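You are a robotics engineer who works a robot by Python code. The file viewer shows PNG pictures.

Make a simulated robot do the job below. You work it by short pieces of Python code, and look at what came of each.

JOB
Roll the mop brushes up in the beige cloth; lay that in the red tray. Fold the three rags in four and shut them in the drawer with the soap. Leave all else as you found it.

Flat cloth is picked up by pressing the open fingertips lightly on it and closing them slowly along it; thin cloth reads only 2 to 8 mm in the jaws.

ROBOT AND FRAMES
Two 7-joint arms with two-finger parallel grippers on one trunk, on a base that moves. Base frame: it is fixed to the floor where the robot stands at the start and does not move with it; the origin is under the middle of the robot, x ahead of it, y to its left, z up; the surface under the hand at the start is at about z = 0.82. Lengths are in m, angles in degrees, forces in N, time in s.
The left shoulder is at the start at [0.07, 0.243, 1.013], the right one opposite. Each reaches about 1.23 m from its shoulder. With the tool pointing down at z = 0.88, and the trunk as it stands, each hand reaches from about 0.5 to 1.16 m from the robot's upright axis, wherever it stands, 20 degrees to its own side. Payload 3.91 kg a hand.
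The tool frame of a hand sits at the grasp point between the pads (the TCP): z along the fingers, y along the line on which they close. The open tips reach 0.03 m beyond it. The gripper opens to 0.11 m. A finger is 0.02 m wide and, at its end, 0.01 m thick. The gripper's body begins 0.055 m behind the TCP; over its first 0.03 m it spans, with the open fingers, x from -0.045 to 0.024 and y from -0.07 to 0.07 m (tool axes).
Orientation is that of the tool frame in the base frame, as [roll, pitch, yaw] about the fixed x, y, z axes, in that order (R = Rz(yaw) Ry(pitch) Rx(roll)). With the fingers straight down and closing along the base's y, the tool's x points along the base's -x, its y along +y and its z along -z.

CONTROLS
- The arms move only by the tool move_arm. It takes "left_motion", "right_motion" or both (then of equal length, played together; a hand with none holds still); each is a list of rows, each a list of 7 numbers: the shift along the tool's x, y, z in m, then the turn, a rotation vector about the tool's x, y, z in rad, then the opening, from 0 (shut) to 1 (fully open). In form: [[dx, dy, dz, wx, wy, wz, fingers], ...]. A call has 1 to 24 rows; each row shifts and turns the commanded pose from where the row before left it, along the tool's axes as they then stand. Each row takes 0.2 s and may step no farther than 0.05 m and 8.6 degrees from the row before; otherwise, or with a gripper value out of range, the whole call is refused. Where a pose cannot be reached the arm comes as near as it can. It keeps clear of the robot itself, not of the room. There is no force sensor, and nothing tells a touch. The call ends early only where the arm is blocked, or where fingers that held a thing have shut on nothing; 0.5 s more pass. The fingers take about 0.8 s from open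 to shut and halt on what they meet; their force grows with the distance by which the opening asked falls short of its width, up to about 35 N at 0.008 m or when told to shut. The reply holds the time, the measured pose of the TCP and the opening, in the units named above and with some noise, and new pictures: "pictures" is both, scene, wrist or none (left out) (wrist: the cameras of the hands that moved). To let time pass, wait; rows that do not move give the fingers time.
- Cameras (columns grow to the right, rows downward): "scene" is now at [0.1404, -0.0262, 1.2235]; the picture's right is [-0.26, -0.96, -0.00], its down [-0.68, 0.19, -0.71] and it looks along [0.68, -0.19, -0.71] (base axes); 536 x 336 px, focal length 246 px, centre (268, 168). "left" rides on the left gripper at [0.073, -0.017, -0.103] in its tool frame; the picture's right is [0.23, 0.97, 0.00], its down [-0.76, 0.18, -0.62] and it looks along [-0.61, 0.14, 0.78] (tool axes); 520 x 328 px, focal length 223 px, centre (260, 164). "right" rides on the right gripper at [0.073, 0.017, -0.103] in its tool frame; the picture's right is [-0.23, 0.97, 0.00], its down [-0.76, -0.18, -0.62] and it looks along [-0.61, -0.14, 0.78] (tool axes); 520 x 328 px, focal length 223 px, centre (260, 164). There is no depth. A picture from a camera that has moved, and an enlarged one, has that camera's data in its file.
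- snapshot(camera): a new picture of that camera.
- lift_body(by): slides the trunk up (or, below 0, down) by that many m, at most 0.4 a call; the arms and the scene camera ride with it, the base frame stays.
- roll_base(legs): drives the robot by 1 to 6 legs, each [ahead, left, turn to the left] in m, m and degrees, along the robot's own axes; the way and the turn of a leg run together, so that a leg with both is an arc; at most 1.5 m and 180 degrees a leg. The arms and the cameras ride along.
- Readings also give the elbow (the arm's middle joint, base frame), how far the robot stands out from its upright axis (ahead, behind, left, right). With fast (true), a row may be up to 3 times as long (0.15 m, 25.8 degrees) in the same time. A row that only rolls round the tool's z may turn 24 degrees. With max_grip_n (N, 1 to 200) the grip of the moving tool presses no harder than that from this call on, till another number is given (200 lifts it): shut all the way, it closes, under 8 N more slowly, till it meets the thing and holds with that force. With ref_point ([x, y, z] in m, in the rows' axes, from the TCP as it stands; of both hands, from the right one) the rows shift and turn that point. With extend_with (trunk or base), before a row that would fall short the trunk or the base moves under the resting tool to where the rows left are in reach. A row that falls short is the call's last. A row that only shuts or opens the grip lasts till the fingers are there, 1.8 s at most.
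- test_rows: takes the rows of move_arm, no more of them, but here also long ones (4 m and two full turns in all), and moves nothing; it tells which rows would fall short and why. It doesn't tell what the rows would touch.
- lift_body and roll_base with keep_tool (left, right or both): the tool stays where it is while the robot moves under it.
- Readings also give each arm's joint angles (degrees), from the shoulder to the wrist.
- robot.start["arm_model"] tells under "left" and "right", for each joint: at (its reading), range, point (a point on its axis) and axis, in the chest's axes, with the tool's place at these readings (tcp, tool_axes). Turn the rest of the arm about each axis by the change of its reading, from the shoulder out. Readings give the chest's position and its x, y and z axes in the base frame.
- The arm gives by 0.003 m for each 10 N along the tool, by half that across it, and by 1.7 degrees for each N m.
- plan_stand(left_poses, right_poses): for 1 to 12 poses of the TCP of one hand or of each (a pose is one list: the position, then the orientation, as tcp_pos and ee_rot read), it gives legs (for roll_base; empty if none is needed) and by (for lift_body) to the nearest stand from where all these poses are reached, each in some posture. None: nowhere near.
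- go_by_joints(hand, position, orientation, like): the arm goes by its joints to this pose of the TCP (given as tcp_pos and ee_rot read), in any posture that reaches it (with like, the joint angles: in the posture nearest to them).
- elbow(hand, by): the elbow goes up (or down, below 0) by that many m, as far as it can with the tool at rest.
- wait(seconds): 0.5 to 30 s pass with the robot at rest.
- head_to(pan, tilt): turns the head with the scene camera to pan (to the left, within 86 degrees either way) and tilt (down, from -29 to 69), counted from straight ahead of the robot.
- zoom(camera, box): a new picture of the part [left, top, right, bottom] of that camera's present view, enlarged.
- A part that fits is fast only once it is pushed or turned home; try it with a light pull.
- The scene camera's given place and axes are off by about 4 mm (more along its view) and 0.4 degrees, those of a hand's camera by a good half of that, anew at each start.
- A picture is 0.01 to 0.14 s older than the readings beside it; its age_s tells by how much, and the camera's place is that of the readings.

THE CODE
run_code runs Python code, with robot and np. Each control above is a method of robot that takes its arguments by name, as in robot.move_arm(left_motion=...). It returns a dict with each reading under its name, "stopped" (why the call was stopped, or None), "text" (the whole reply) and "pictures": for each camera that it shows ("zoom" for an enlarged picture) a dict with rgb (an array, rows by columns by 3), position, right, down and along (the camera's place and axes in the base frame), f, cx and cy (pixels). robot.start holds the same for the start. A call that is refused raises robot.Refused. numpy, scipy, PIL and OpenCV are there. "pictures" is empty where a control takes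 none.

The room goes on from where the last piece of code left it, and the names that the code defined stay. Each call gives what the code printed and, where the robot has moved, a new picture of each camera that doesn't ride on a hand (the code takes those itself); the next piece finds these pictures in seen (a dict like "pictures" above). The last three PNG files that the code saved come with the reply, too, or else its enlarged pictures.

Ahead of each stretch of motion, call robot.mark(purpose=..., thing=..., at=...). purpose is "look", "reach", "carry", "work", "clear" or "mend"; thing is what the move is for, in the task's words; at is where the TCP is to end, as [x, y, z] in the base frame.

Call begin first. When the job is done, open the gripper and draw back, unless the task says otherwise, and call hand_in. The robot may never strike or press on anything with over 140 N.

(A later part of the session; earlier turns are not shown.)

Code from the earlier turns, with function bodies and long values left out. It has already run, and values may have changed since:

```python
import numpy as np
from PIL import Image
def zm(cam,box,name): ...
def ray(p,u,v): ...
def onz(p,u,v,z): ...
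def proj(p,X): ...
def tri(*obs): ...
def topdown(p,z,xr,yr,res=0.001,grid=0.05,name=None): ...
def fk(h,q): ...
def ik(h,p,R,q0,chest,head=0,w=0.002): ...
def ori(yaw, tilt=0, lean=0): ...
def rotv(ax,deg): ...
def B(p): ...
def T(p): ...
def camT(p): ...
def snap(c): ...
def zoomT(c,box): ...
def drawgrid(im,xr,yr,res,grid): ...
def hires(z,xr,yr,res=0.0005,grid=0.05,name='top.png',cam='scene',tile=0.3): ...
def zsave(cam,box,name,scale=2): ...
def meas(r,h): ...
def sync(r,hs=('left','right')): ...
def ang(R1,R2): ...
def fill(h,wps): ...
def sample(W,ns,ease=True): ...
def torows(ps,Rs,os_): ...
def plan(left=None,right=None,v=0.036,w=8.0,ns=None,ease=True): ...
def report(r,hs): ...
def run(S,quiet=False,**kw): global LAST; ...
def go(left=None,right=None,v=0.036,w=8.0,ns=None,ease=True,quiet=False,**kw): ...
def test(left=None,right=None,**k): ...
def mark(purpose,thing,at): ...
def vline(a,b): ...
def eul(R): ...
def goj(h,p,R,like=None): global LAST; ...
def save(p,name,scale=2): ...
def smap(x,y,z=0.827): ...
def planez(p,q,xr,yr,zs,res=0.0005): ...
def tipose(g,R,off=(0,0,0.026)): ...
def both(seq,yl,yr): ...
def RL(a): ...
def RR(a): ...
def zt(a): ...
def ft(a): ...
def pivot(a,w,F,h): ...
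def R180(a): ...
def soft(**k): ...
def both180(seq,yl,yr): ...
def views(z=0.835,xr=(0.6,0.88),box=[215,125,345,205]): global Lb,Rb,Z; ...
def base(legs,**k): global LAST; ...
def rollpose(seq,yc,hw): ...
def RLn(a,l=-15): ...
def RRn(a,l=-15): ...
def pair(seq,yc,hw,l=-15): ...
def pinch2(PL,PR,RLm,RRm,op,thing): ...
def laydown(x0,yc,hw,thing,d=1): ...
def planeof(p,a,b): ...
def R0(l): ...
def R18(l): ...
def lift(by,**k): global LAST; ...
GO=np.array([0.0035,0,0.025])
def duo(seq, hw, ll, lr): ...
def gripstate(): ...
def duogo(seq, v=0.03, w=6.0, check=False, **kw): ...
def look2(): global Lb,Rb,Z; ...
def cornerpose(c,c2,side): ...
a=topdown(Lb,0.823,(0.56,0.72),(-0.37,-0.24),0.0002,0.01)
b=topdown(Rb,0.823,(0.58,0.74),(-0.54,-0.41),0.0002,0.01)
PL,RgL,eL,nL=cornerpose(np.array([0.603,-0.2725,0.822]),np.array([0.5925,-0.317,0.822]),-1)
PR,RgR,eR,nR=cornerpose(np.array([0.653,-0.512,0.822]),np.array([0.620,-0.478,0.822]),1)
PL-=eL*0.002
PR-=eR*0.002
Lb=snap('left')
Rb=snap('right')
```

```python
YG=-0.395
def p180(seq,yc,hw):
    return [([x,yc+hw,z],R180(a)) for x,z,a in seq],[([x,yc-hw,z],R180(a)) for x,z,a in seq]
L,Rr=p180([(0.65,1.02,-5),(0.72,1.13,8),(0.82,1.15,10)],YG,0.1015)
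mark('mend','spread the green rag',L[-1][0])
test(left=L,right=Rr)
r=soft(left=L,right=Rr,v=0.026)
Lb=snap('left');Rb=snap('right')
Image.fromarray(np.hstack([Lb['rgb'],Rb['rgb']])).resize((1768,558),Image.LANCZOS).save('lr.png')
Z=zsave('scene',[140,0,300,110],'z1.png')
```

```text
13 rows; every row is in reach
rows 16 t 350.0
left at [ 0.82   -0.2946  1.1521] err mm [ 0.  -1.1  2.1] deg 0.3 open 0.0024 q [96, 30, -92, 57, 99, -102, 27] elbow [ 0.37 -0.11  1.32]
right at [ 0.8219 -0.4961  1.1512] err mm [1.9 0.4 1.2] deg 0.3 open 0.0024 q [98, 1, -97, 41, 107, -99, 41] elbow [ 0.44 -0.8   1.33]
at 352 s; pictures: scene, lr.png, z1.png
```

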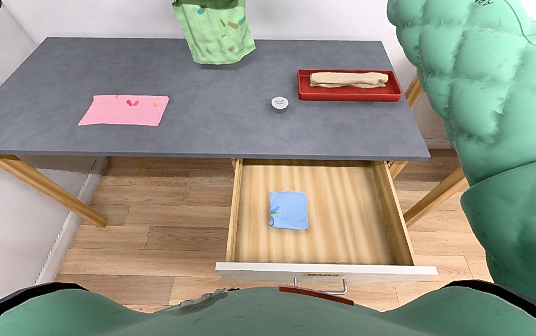

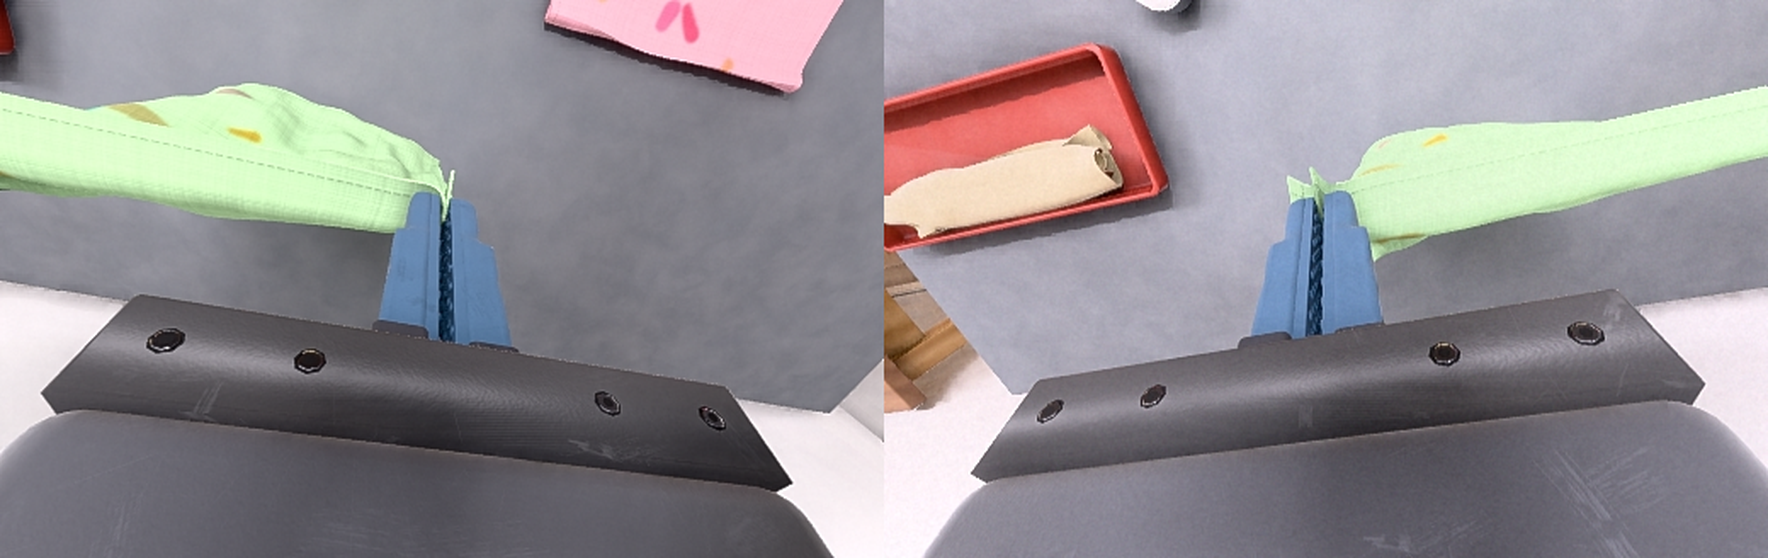

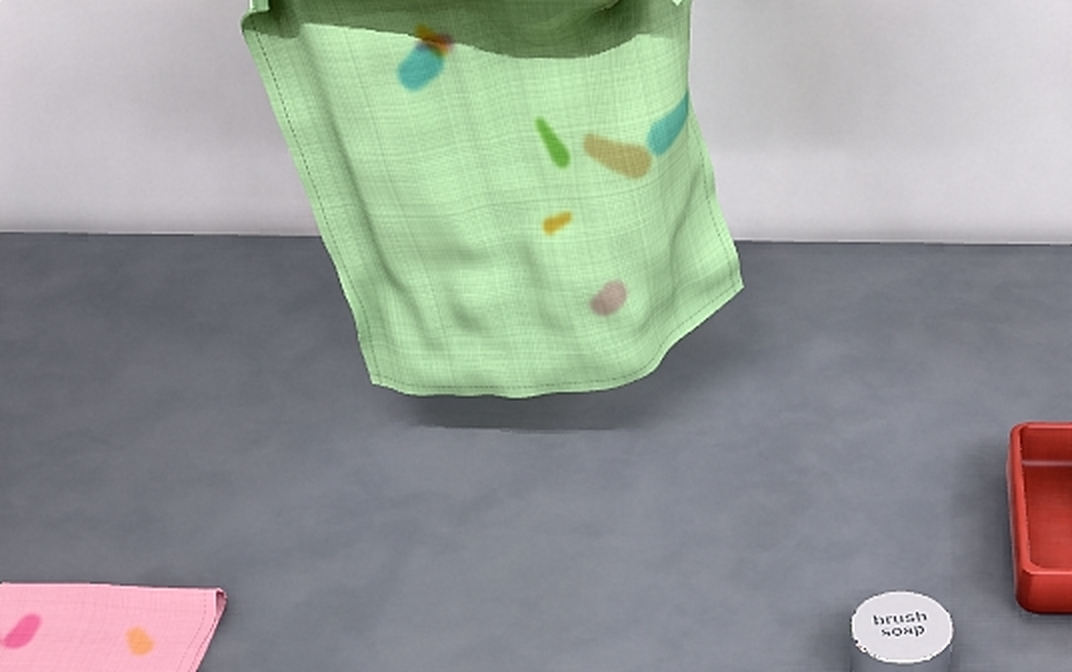

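```python
import inspect
S=snap('scene');save(S,'s.png')
hires(0.822,(0.42,1.0),(-0.75,0.15),res=0.001,grid=0.05,name='top.png')
print(GO)
```

```text
[0.0035 0.     0.025 ]
at 354 s; pictures: s.png, top.png
```

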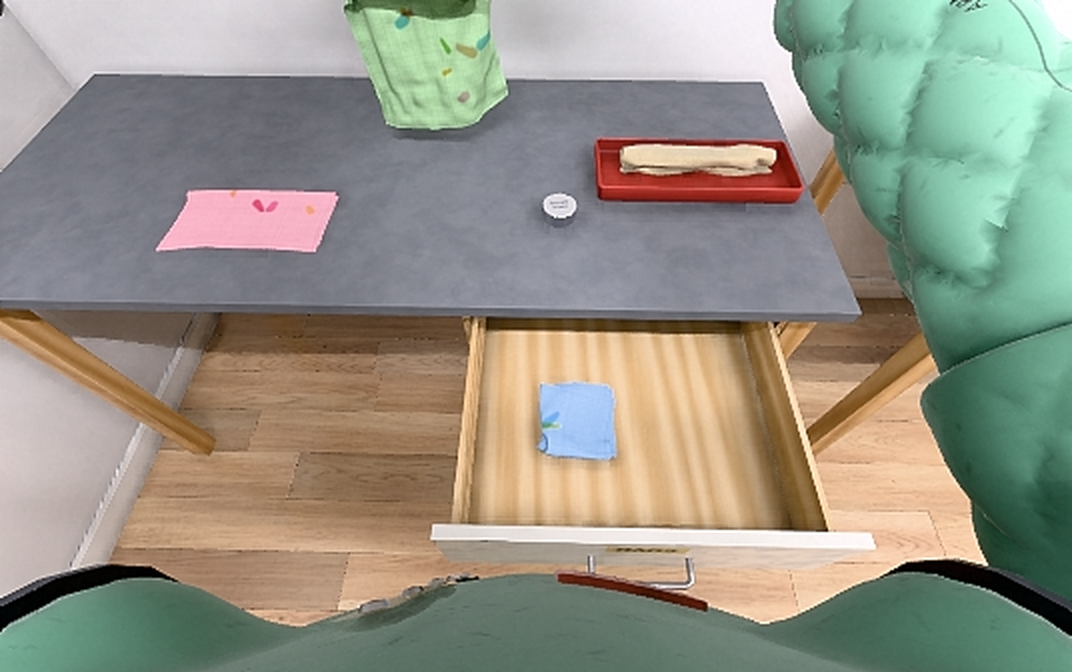

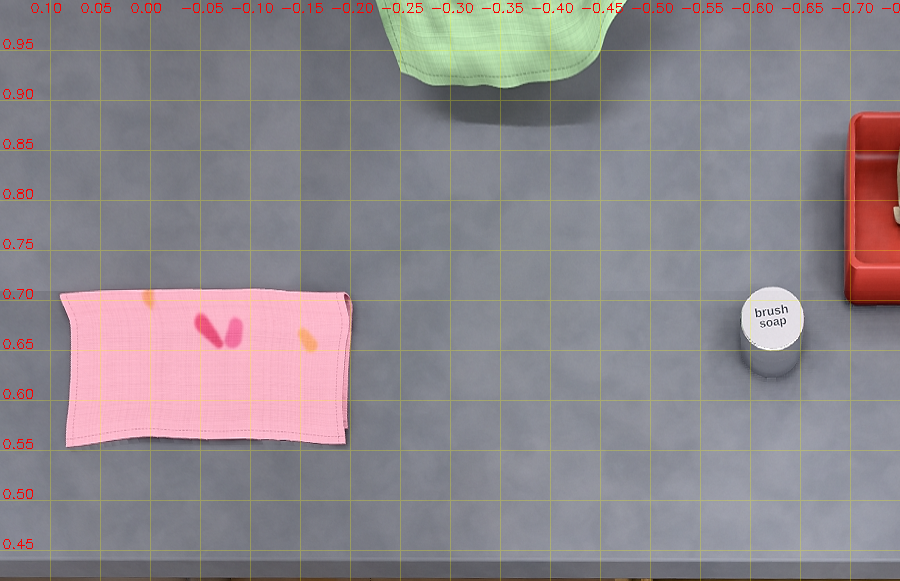

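```python
look2()
Z=zsave('scene',[150,0,280,90],'z1.png',2)
L,Rr=p180([(0.82,1.10,10),(0.73,0.98,4),(0.60,0.89,-8),(0.53,0.852,-15)],YG,0.1015)
test(left=L,right=Rr,v=0.025)
```

```text
19 rows; every row is in reach
at 354 s; pictures: scene, lb.png, rb.png, z1.png
```

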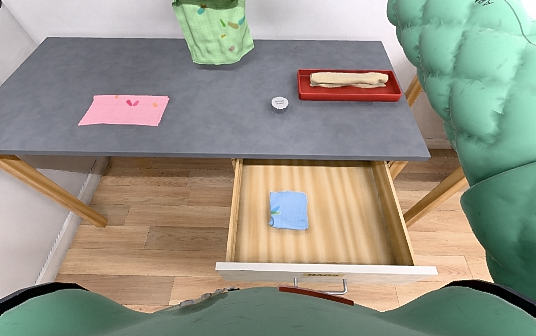

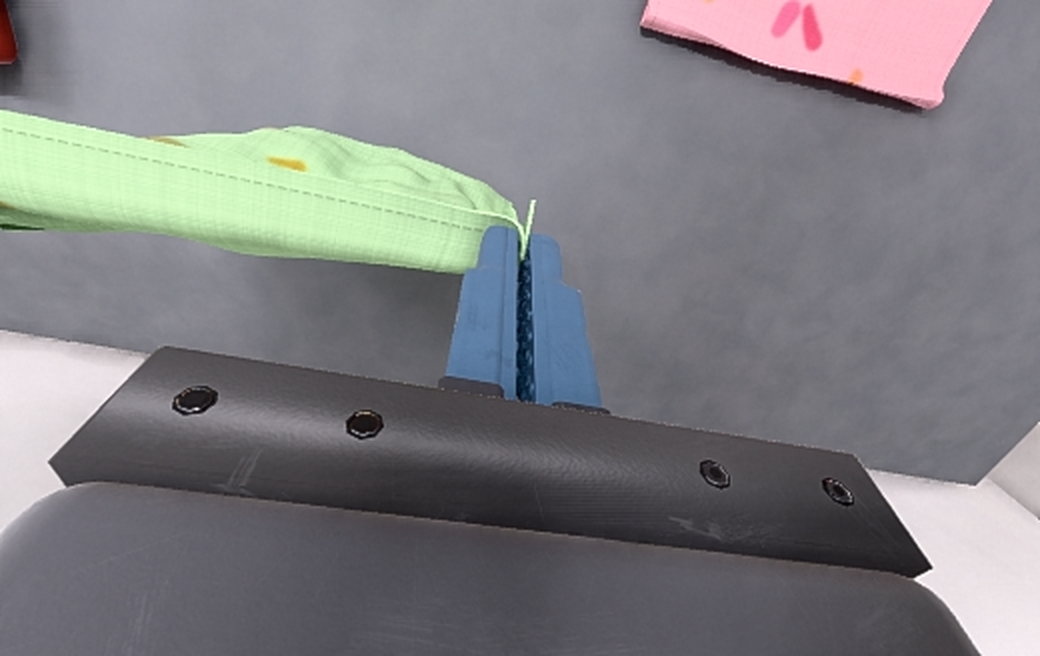

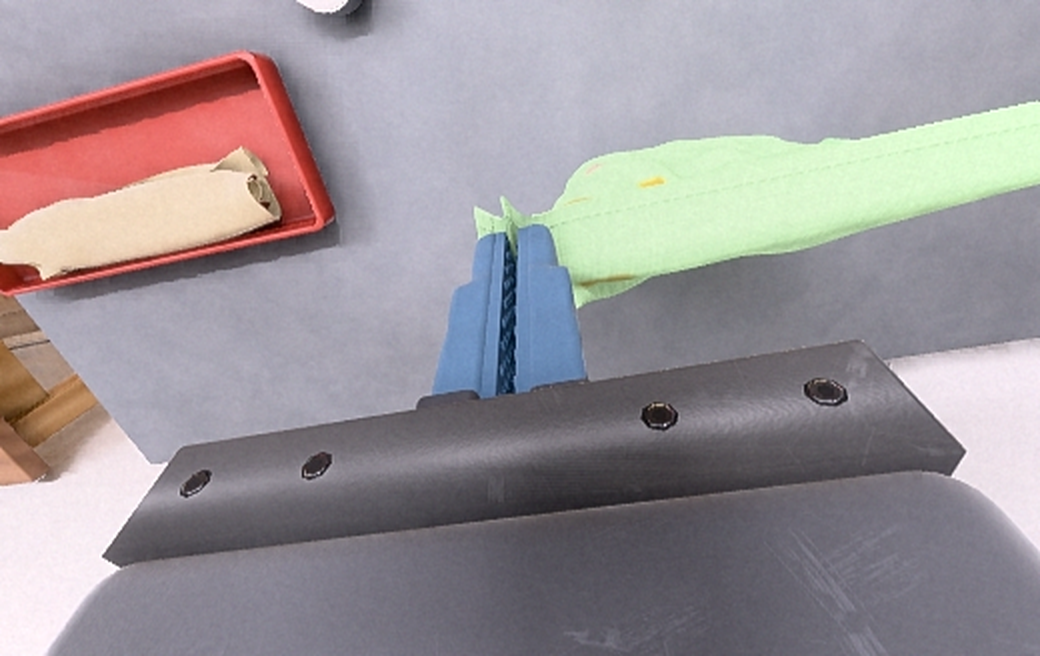

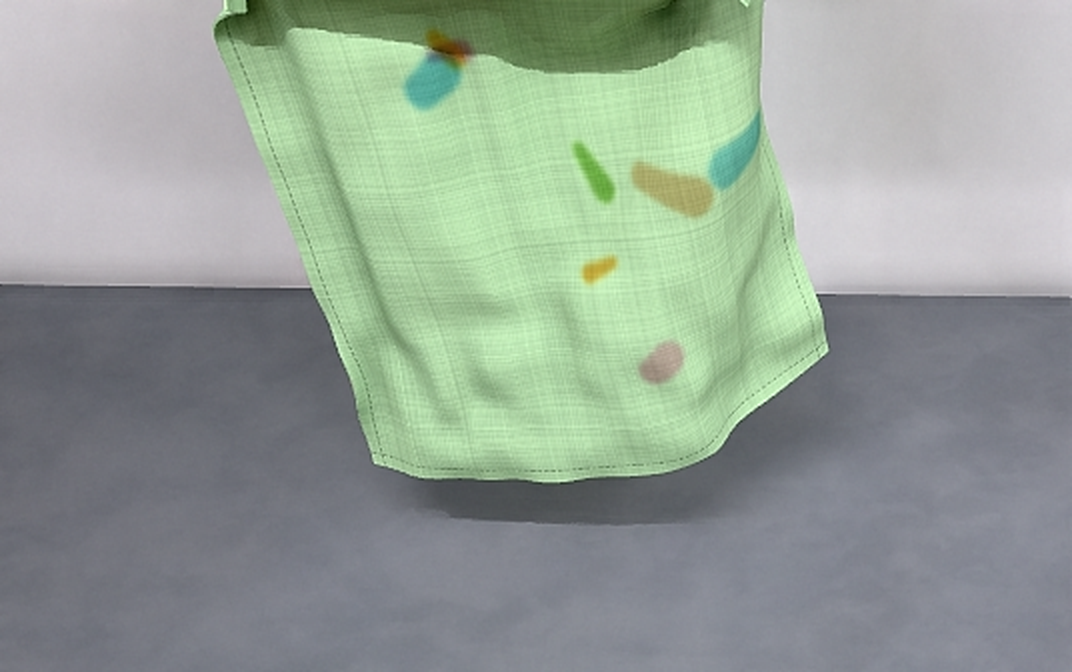

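```python
L,Rr=p180([(0.81,1.095,10),(0.73,0.98,4),(0.61,0.895,-8),(0.525,0.858,-15)],YG,0.1015)
mark('mend','green rag',L[-1][0])
r=soft(left=L,right=Rr,v=[0.02,0.025,0.025,0.018])
Lb=snap('left');save(Lb,'lb.png');Rb=snap('right');save(Rb,'rb.png')
hires(0.822,(0.42,0.95),(-0.70,-0.10),res=0.0007,grid=0.05,name='top.png')
```

```text
rows 21 t 358.7
left at [ 0.5249 -0.2946  0.8596] err mm [-0.1 -1.1  1.6] deg 0.2 open 0.0024 q [78, 58, -101, 116, 60, -67, 64] elbow [0.19 0.1  1.19]
right at [ 0.5267 -0.4961  0.8592] err mm [1.7 0.4 1.2] deg 0.1 open 0.0024 q [90, 18, -114, 105, 67, -68, 96] elbow [ 0.43 -0.96  1.25]
at 359 s; pictures: scene, lb.png, rb.png, top.png
```

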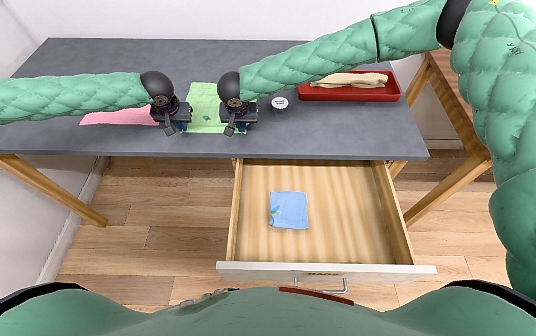

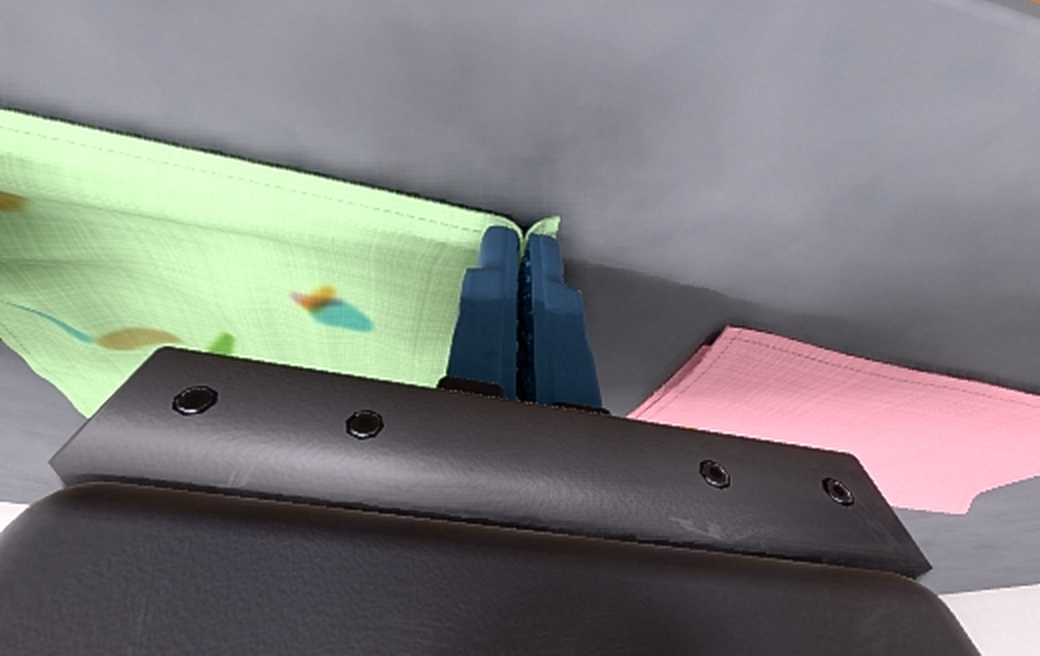

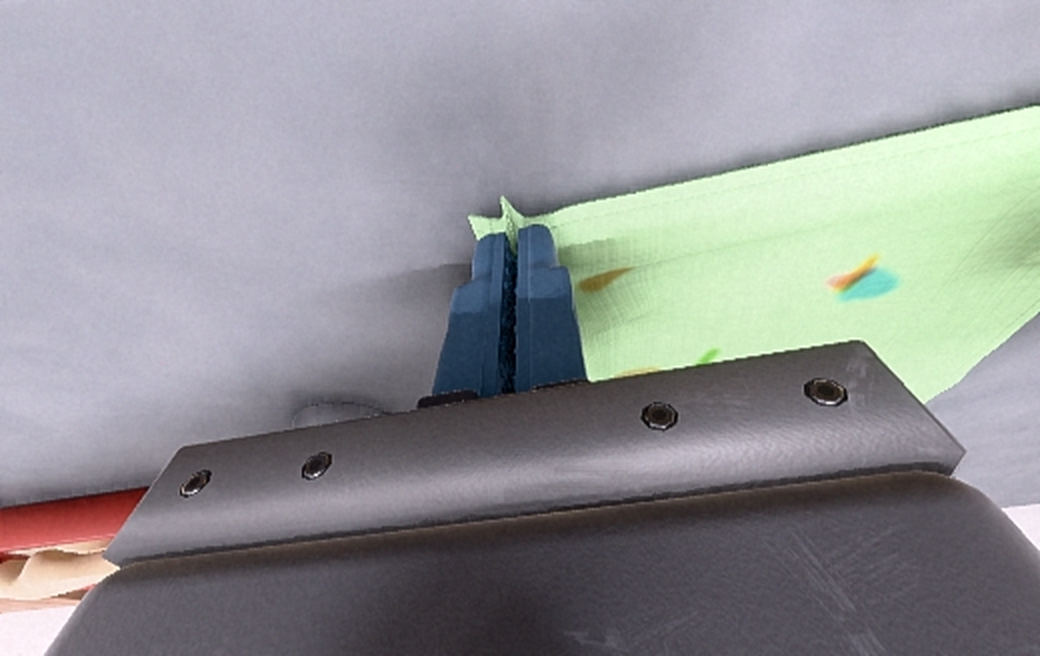

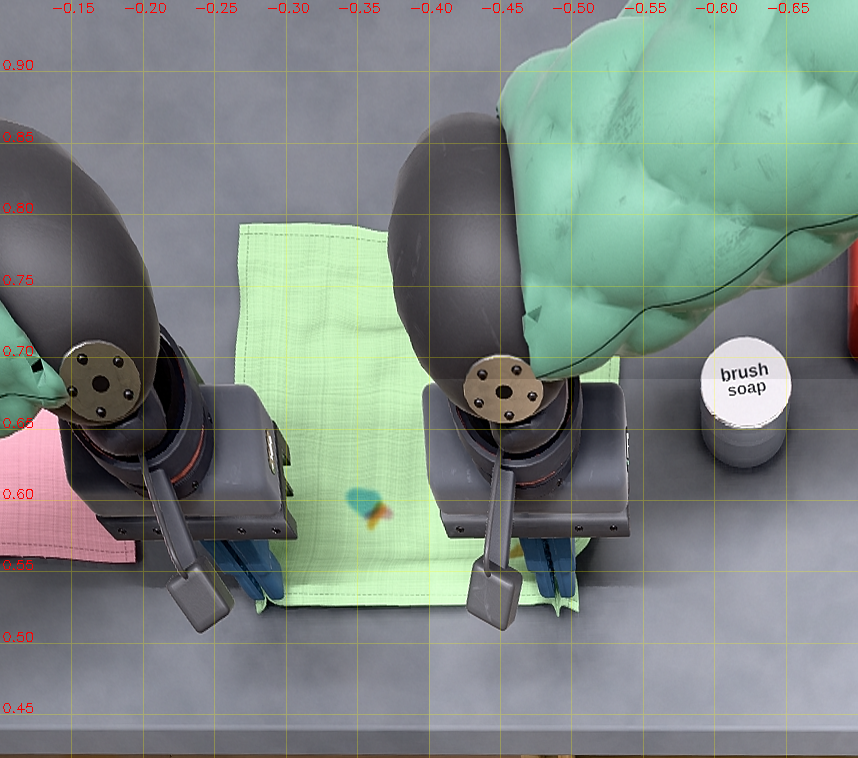

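```python
yl,yr=YG+0.1015,YG-0.1015
Rm=R180(-15)
mark('clear','green rag',[0.522,yl+0.013,0.851])
r=soft(left=[([0.522,yl,0.8505],Rm,0.0),([0.522,yl+0.014,0.8505],Rm,0.03)],right=[([0.522,yr,0.8505],Rm,0.0),([0.522,yr-0.014,0.8505],Rm,0.03)],ns=[1,6],ease=False)
Lb=snap('left');save(Lb,'lb.png');Rb=snap('right');save(Rb,'rb.png')
Lw=[([0.525,yl+0.016,0.885],Rm,0.03),([0.58,yl+0.035,0.93],ori(135,0,-15)),([0.645,YG+0.135,0.925],RLn(0),0.035)]
Rw=[([0.525,yr-0.016,0.885],Rm,0.03),([0.58,yr-0.025,0.93],ori(-135,0,-15)),([0.645,YG-0.13,0.925],RRn(0),0.035)]
test(left=Lw,right=Rw)
```

```text
rows 7 t 360.4
left at [ 0.5222 -0.2799  0.8524] err mm [ 0.2 -0.4  1.9] deg 0.5 open 0.0302 q [78, 60, -100, 116, 61, -66, 63] elbow [0.18 0.1  1.19]
right at [ 0.5231 -0.5105  0.8531] err mm [1.1 0.  2.6] deg 0.5 open 0.03 q [89, 19, -114, 106, 66, -67, 96] elbow [ 0.42 -0.97  1.24]
13 rows; every row is in reach
at 360 s; pictures: scene, lb.png, rb.png
```

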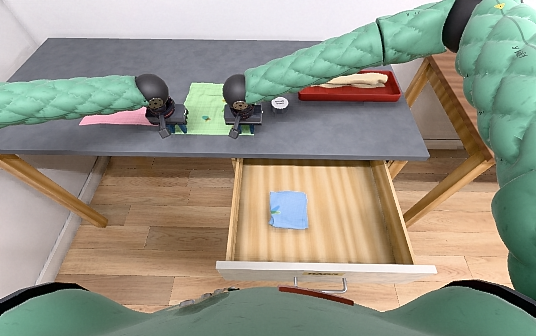

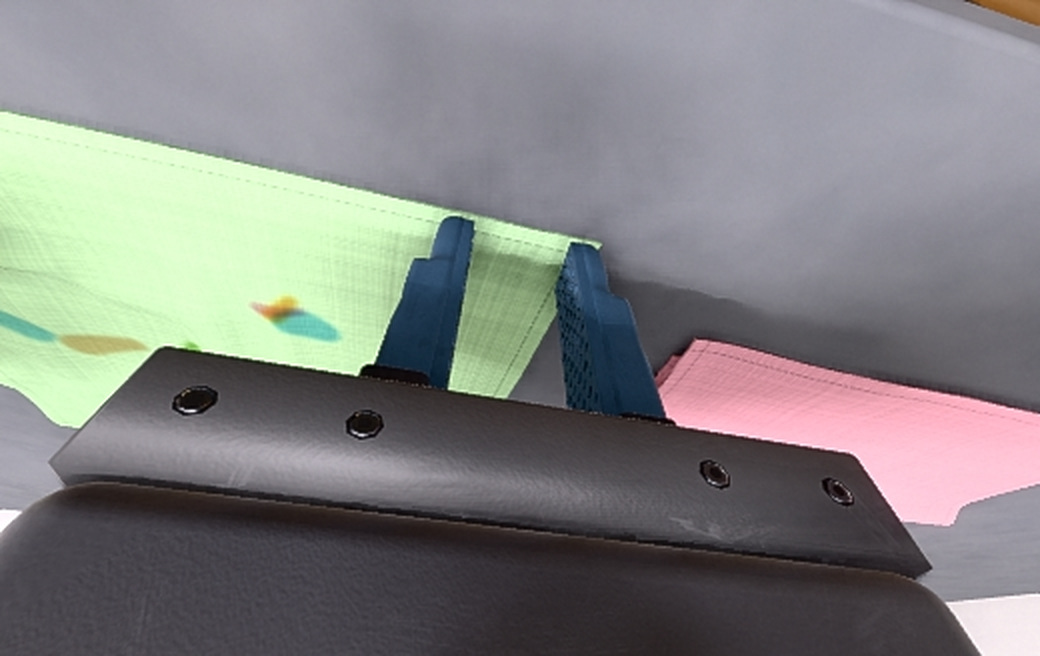

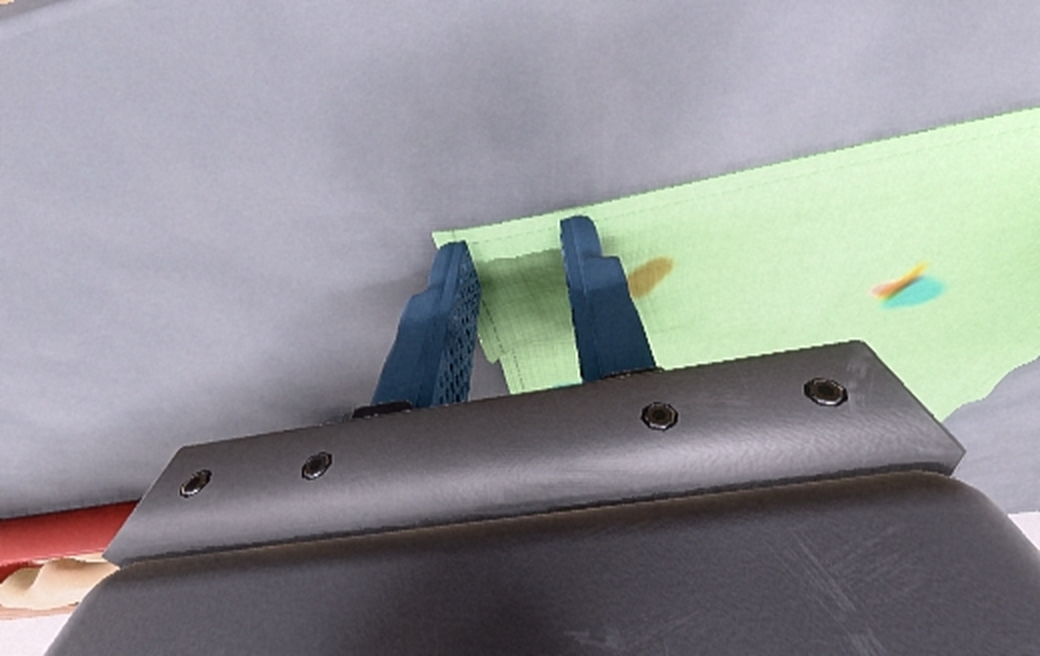

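```python
Lw[-1]=([0.645,YG+0.135,0.91],RLn(0),0.035);Rw[-1]=([0.645,YG-0.135,0.91],RRn(0),0.035)
mark('reach','green rag',Lw[-1][0])
r=soft(left=Lw,right=Rw,v=[0.02,0.03,0.03])
Lb=snap('left');save(Lb,'lb.png');Rb=snap('right');save(Rb,'rb.png')
hires(0.822,(0.45,0.90),(-0.65,-0.15),res=0.0006,grid=0.05,name='top.png')
```

```text
rows 14 t 364.3
left at [ 0.6446 -0.2606  0.9112] err mm [-0.4 -0.6  1.2] deg 0.2 open 0.0361 q [83, 53, -98, 93, 97, -68, -54] elbow [0.23 0.07 1.22]
right at [ 0.6465 -0.5305  0.9106] err mm [ 1.5 -0.5  0.6] deg 0.2 open 0.0361 q [90, 23, -108, 89, 97, -58, -26] elbow [ 0.41 -1.01  1.26]
at 364 s; pictures: scene, lb.png, rb.png, top.png
```

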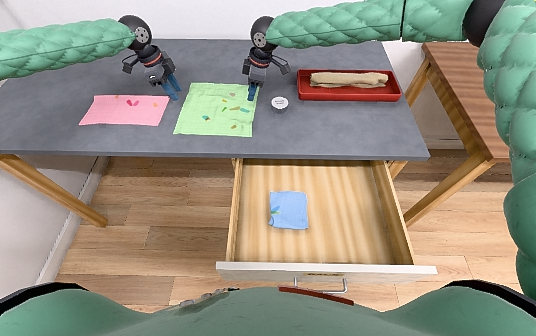

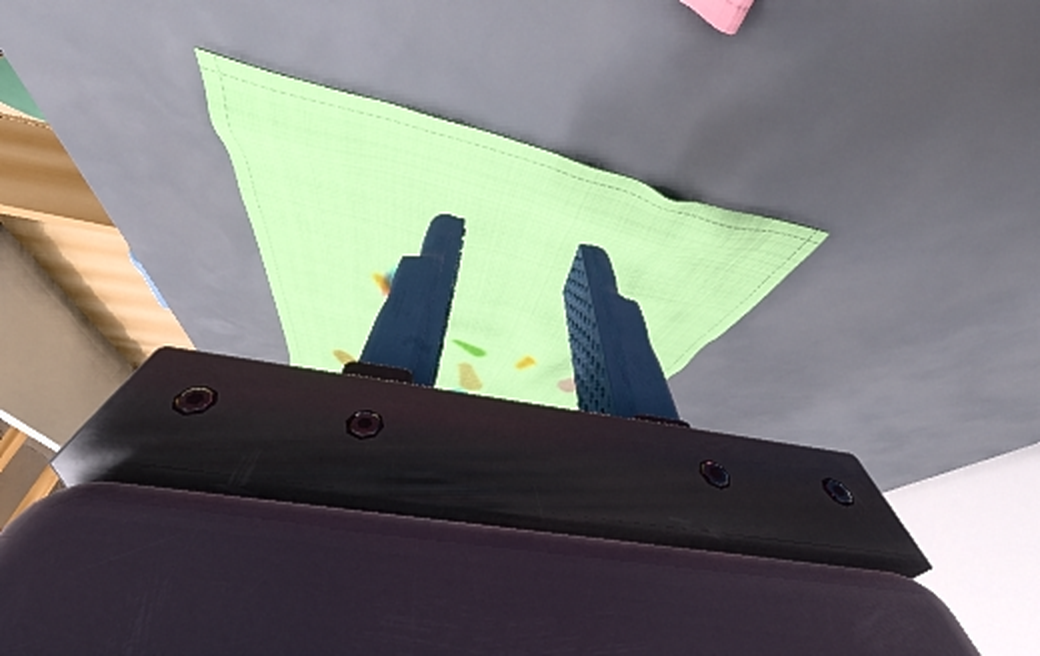

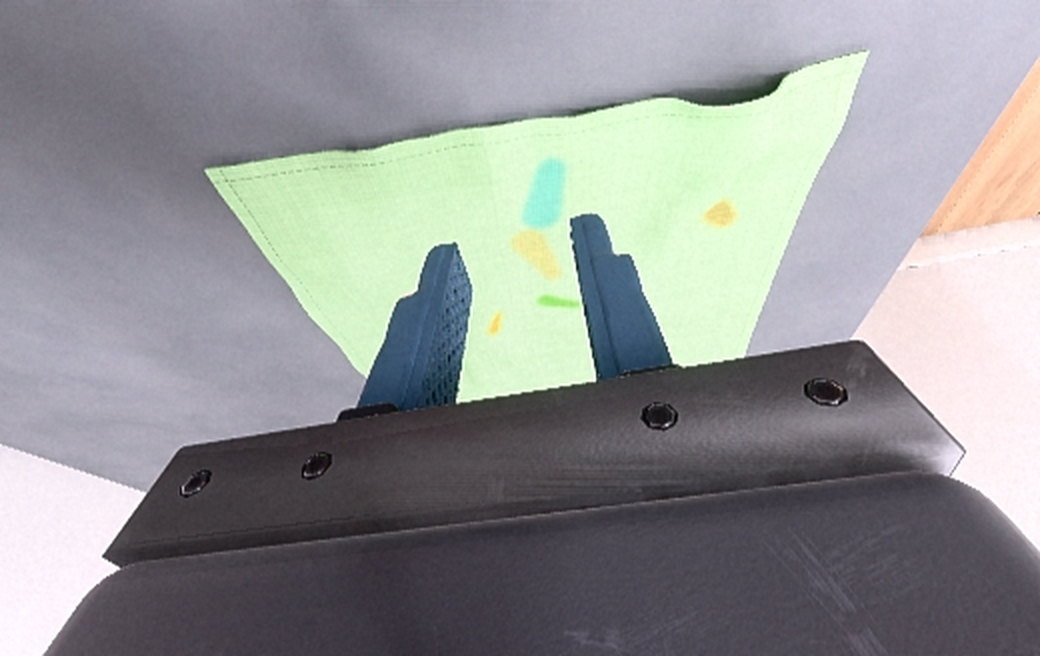

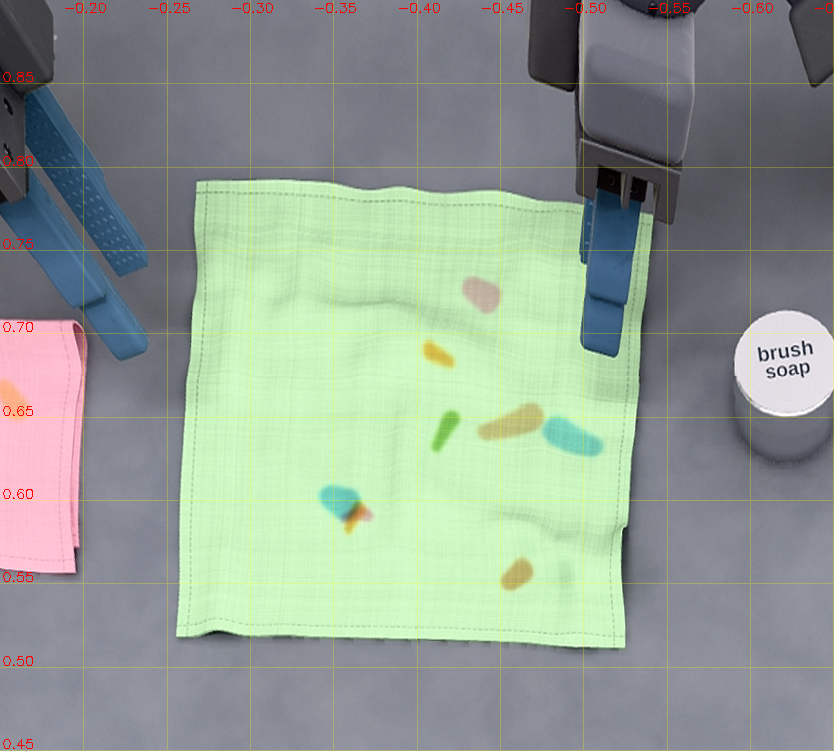

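```python
for nm,p,pts in (('L',Lb,[(195,47),(828,234),(520,141),(600,168)]),('R',Rb,[(869,50),(205,170),(560,116),(640,100)])):
    for u,v in pts: print(nm,np.round(onz(p,(u/2,v/2),0.822) if False else onz(p,u/2,v/2,0.822),4))
```

```text
L [ 0.5178 -0.2583  0.822 ]
L [ 0.7897 -0.2715  0.822 ]
L [ 0.6391 -0.2634  0.822 ]
L [ 0.6747 -0.2665  0.822 ]
R [ 0.512 -0.531  0.822]
R [ 0.7692 -0.5494  0.822 ]
R [ 0.6244 -0.5351  0.822 ]
R [ 0.5937 -0.5335  0.822 ]
at 364 s; pictures: none, as the robot has not moved
```

```python
PL=np.array([0.6415,-0.2695,0.850]);PR=np.array([0.6215,-0.529,0.850])
Rz=rotv([0,0,1],-4)
r=pinch2(PL,PR,Rz@RLn(0),Rz@RRn(0),0.035,'green rag')
Lb=snap('left');save(Lb,'lb.png');Rb=snap('right');save(Rb,'rb.png')
```

```text
rows 6 t 366.1
left at [ 0.6408 -0.2698  0.8523] err mm [-0.7 -0.3  2.3] deg 0.1 open 0.035 q [80, 51, -99, 91, 96, -65, -59] elbow [0.24 0.06 1.19]
right at [ 0.623  -0.5298  0.8529] err mm [ 1.5 -0.8  2.9] deg 0.3 open 0.0349 q [88, 23, -111, 91, 92, -54, -18] elbow [ 0.41 -1.    1.23]
rows 8 t 374.1
left at [ 0.6415 -0.2698  0.8523] err mm [ 0.  -0.3  2.3] deg 0.4 open 0.0024 q [80, 51, -99, 91, 96, -65, -59] elbow [0.25 0.05 1.19]
right at [ 0.6232 -0.5295  0.8529] err mm [ 1.7 -0.5  2.9] deg 0.5 open 0.0025 q [88, 23, -111, 91, 93, -54, -19] elbow [ 0.41 -1.    1.23]
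at 374 s; pictures: scene, lb.png, rb.png
```

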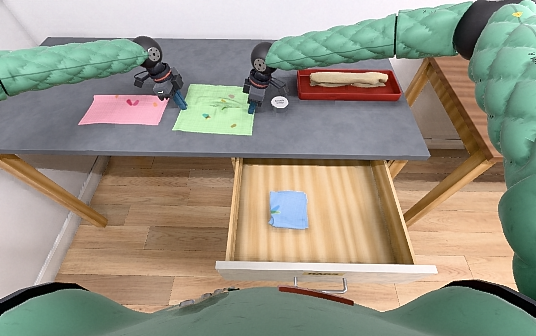

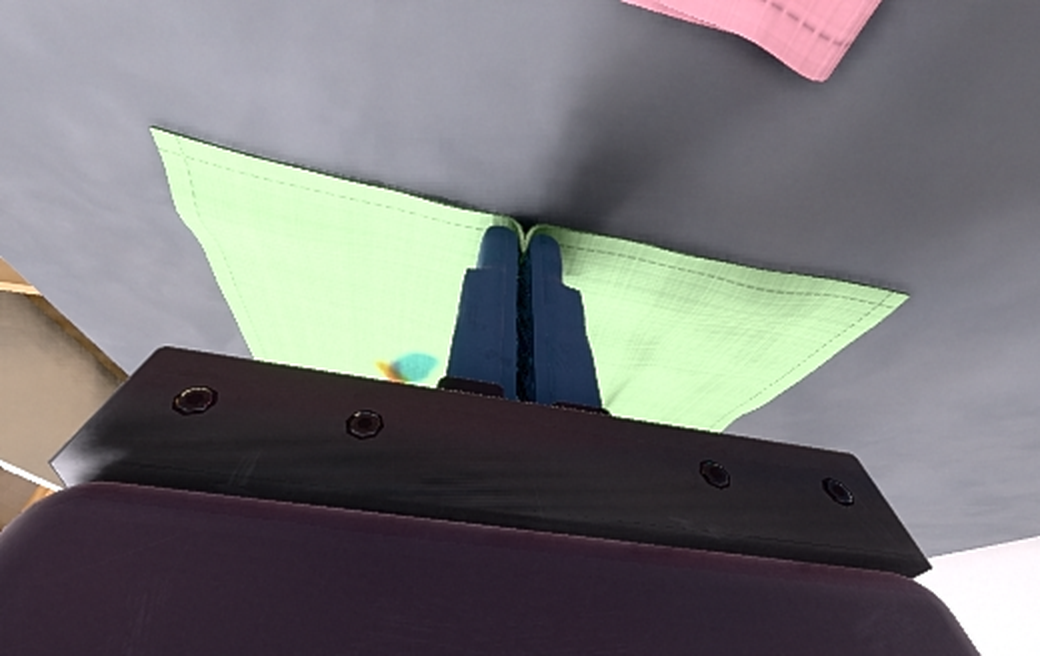

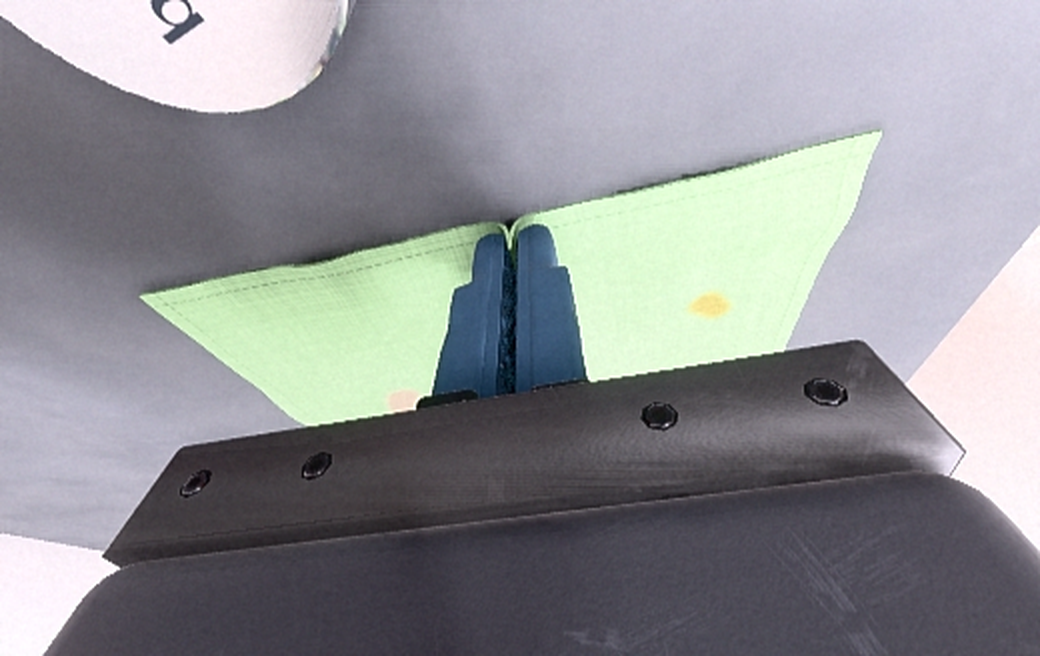

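```python
for nm,p,pts,P in (('L',Lb,[(150,126),(909,295)],PL),('R',Rb,[(882,130),(140,295)],PR)):
    for u,v in pts:
        q=onz(p,u/2,v/2,0.822);print(nm,np.round(q,4),np.linalg.norm((q-P)[:2]).round(4))
YG=-0.40;hwg=0.131
L,Rr=pair([(0.622,0.92,0),(0.60,1.005,0)],YG,hwg)
L[0]=(np.array(L[0][0])+[0.005,0,0],rotv([0,0,1],-2)@RLn(0));Rr[0]=(np.array(Rr[0][0])+[-0.005,0,0],rotv([0,0,1],-2)@RRn(0))
mark('work','green rag',L[-1][0])
r=soft(left=L,right=Rr,v=[0.018,0.022])
Lb=snap('left');save(Lb,'lb.png');Rb=snap('right');save(Rb,'rb.png')
Z=zsave('scene',[130,10,310,140],'z1.png',2)
```

```text
L [ 0.5336 -0.2521  0.822 ] 0.1093
L [ 0.7762 -0.2683  0.822 ] 0.1347
R [ 0.5164 -0.5318  0.822 ] 0.1051
R [ 0.7545 -0.5485  0.822 ] 0.1344
rows 9 t 376.3
left at [ 0.5995 -0.2694  1.0065] err mm [-0.5 -0.4  1.5] deg 0.2 open 0.0024 q [90, 58, -96, 102, 99, -73, -48] elbow [0.2  0.09 1.26]
right at [ 0.6016 -0.5318  1.0051] err mm [ 1.6 -0.8  0.1] deg 0.2 open 0.0024 q [97, 26, -106, 98, 99, -62, -20] elbow [ 0.4  -1.03  1.31]
at 378 s; pictures: scene, lb.png, rb.png, z1.png
```

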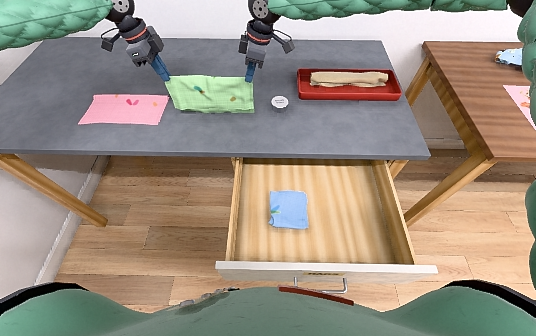

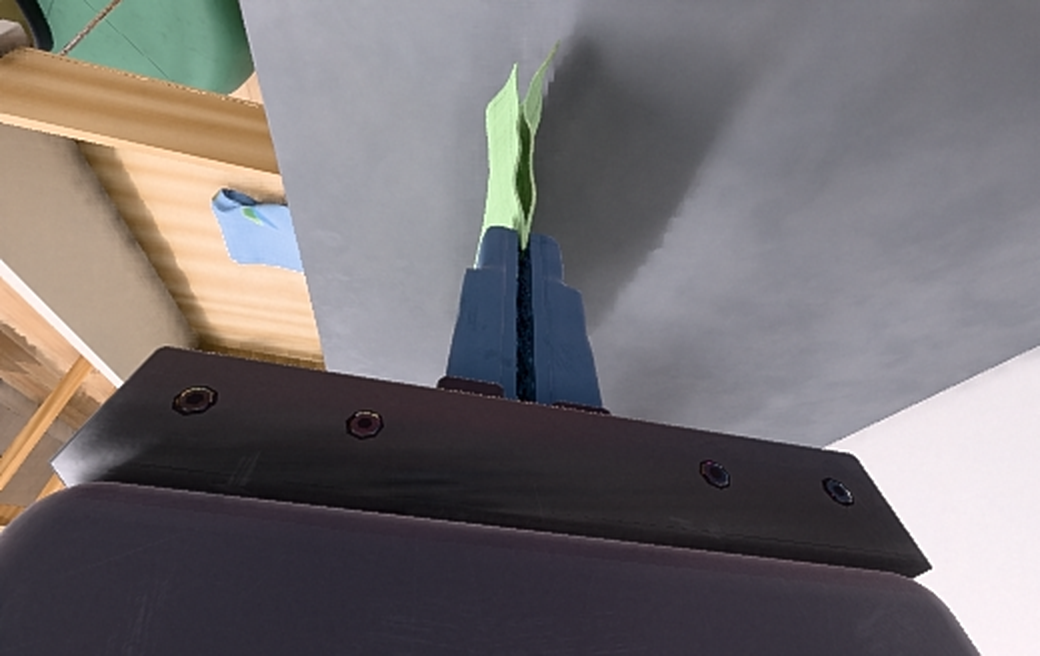

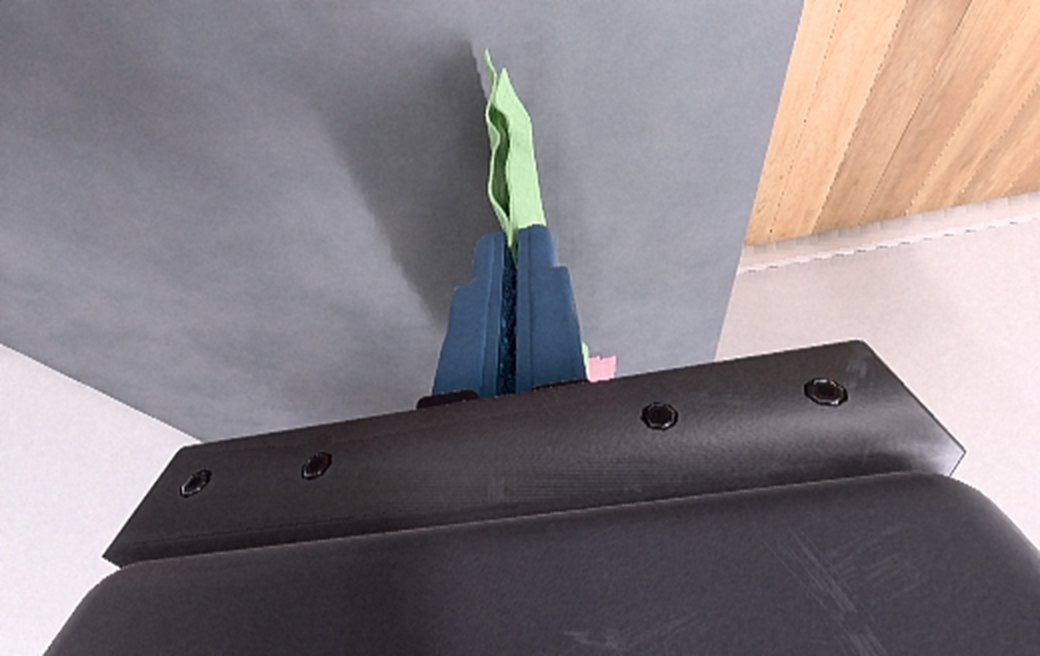

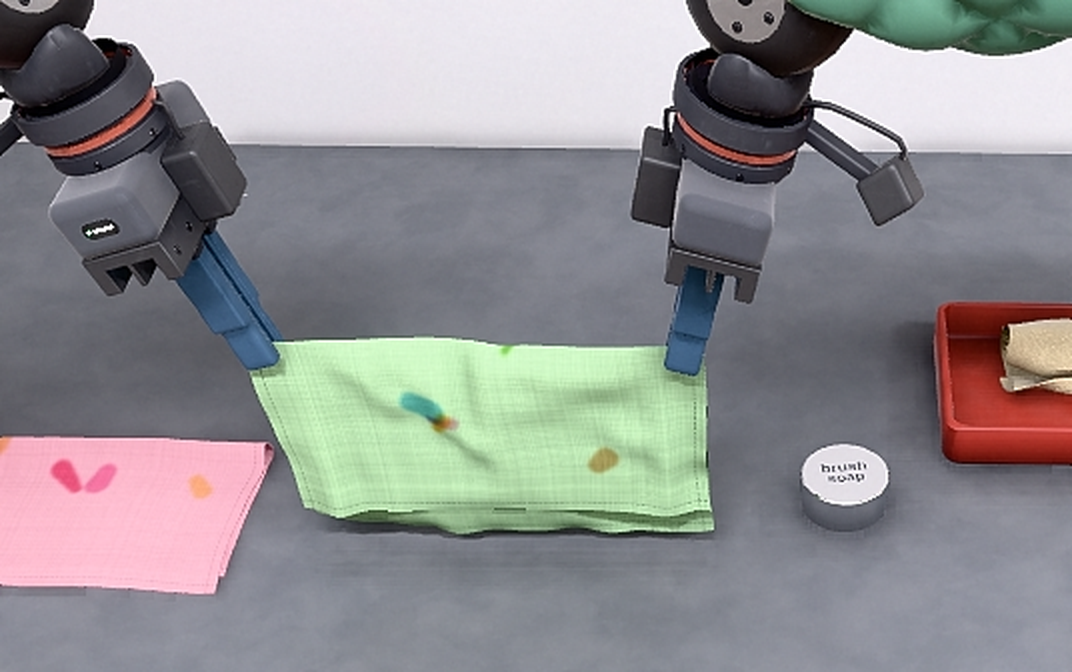

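```python
r=laydown(0.598,YG,hwg,'green rag')
Lb=snap('left');save(Lb,'lb.png');Rb=snap('right');save(Rb,'rb.png')
hires(0.823,(0.50,0.85),(-0.62,-0.18),res=0.0005,grid=0.05,name='top.png')
```

```text
rows 15 t 381.1
left at [ 0.7386 -0.2694  0.86  ] err mm [ 0.6 -0.4  3. ] deg 0.2 open 0.0024 q [84, 20, -124, 33, 142, -112, -76] elbow [ 0.4  -0.19  1.18]
right at [ 0.7373 -0.5321  0.8584] err mm [-0.7 -1.1  1.4] deg 0.7 open 0.0024 q [77, -1, -101, 25, 131, -108, -55] elbow [ 0.42 -0.78  1.13]
rows 6 t 383.4
left at [ 0.7493 -0.2702  0.87  ] err mm [-33.7  -1.2 -45. ] deg 19.1 open 0.0164 q [86, 16, -138, 31, 153, -110, -79] elbow [ 0.41 -0.21  1.2 ]
right at [ 0.7421 -0.5332  0.868 ] err mm [-40.9  -2.2 -47. ] deg 18.6 open 0.0164 q [78, -1, -101, 26, 131, -108, -55] elbow [ 0.42 -0.78  1.14]
at 383 s; pictures: scene, lb.png, rb.png, top.png
```

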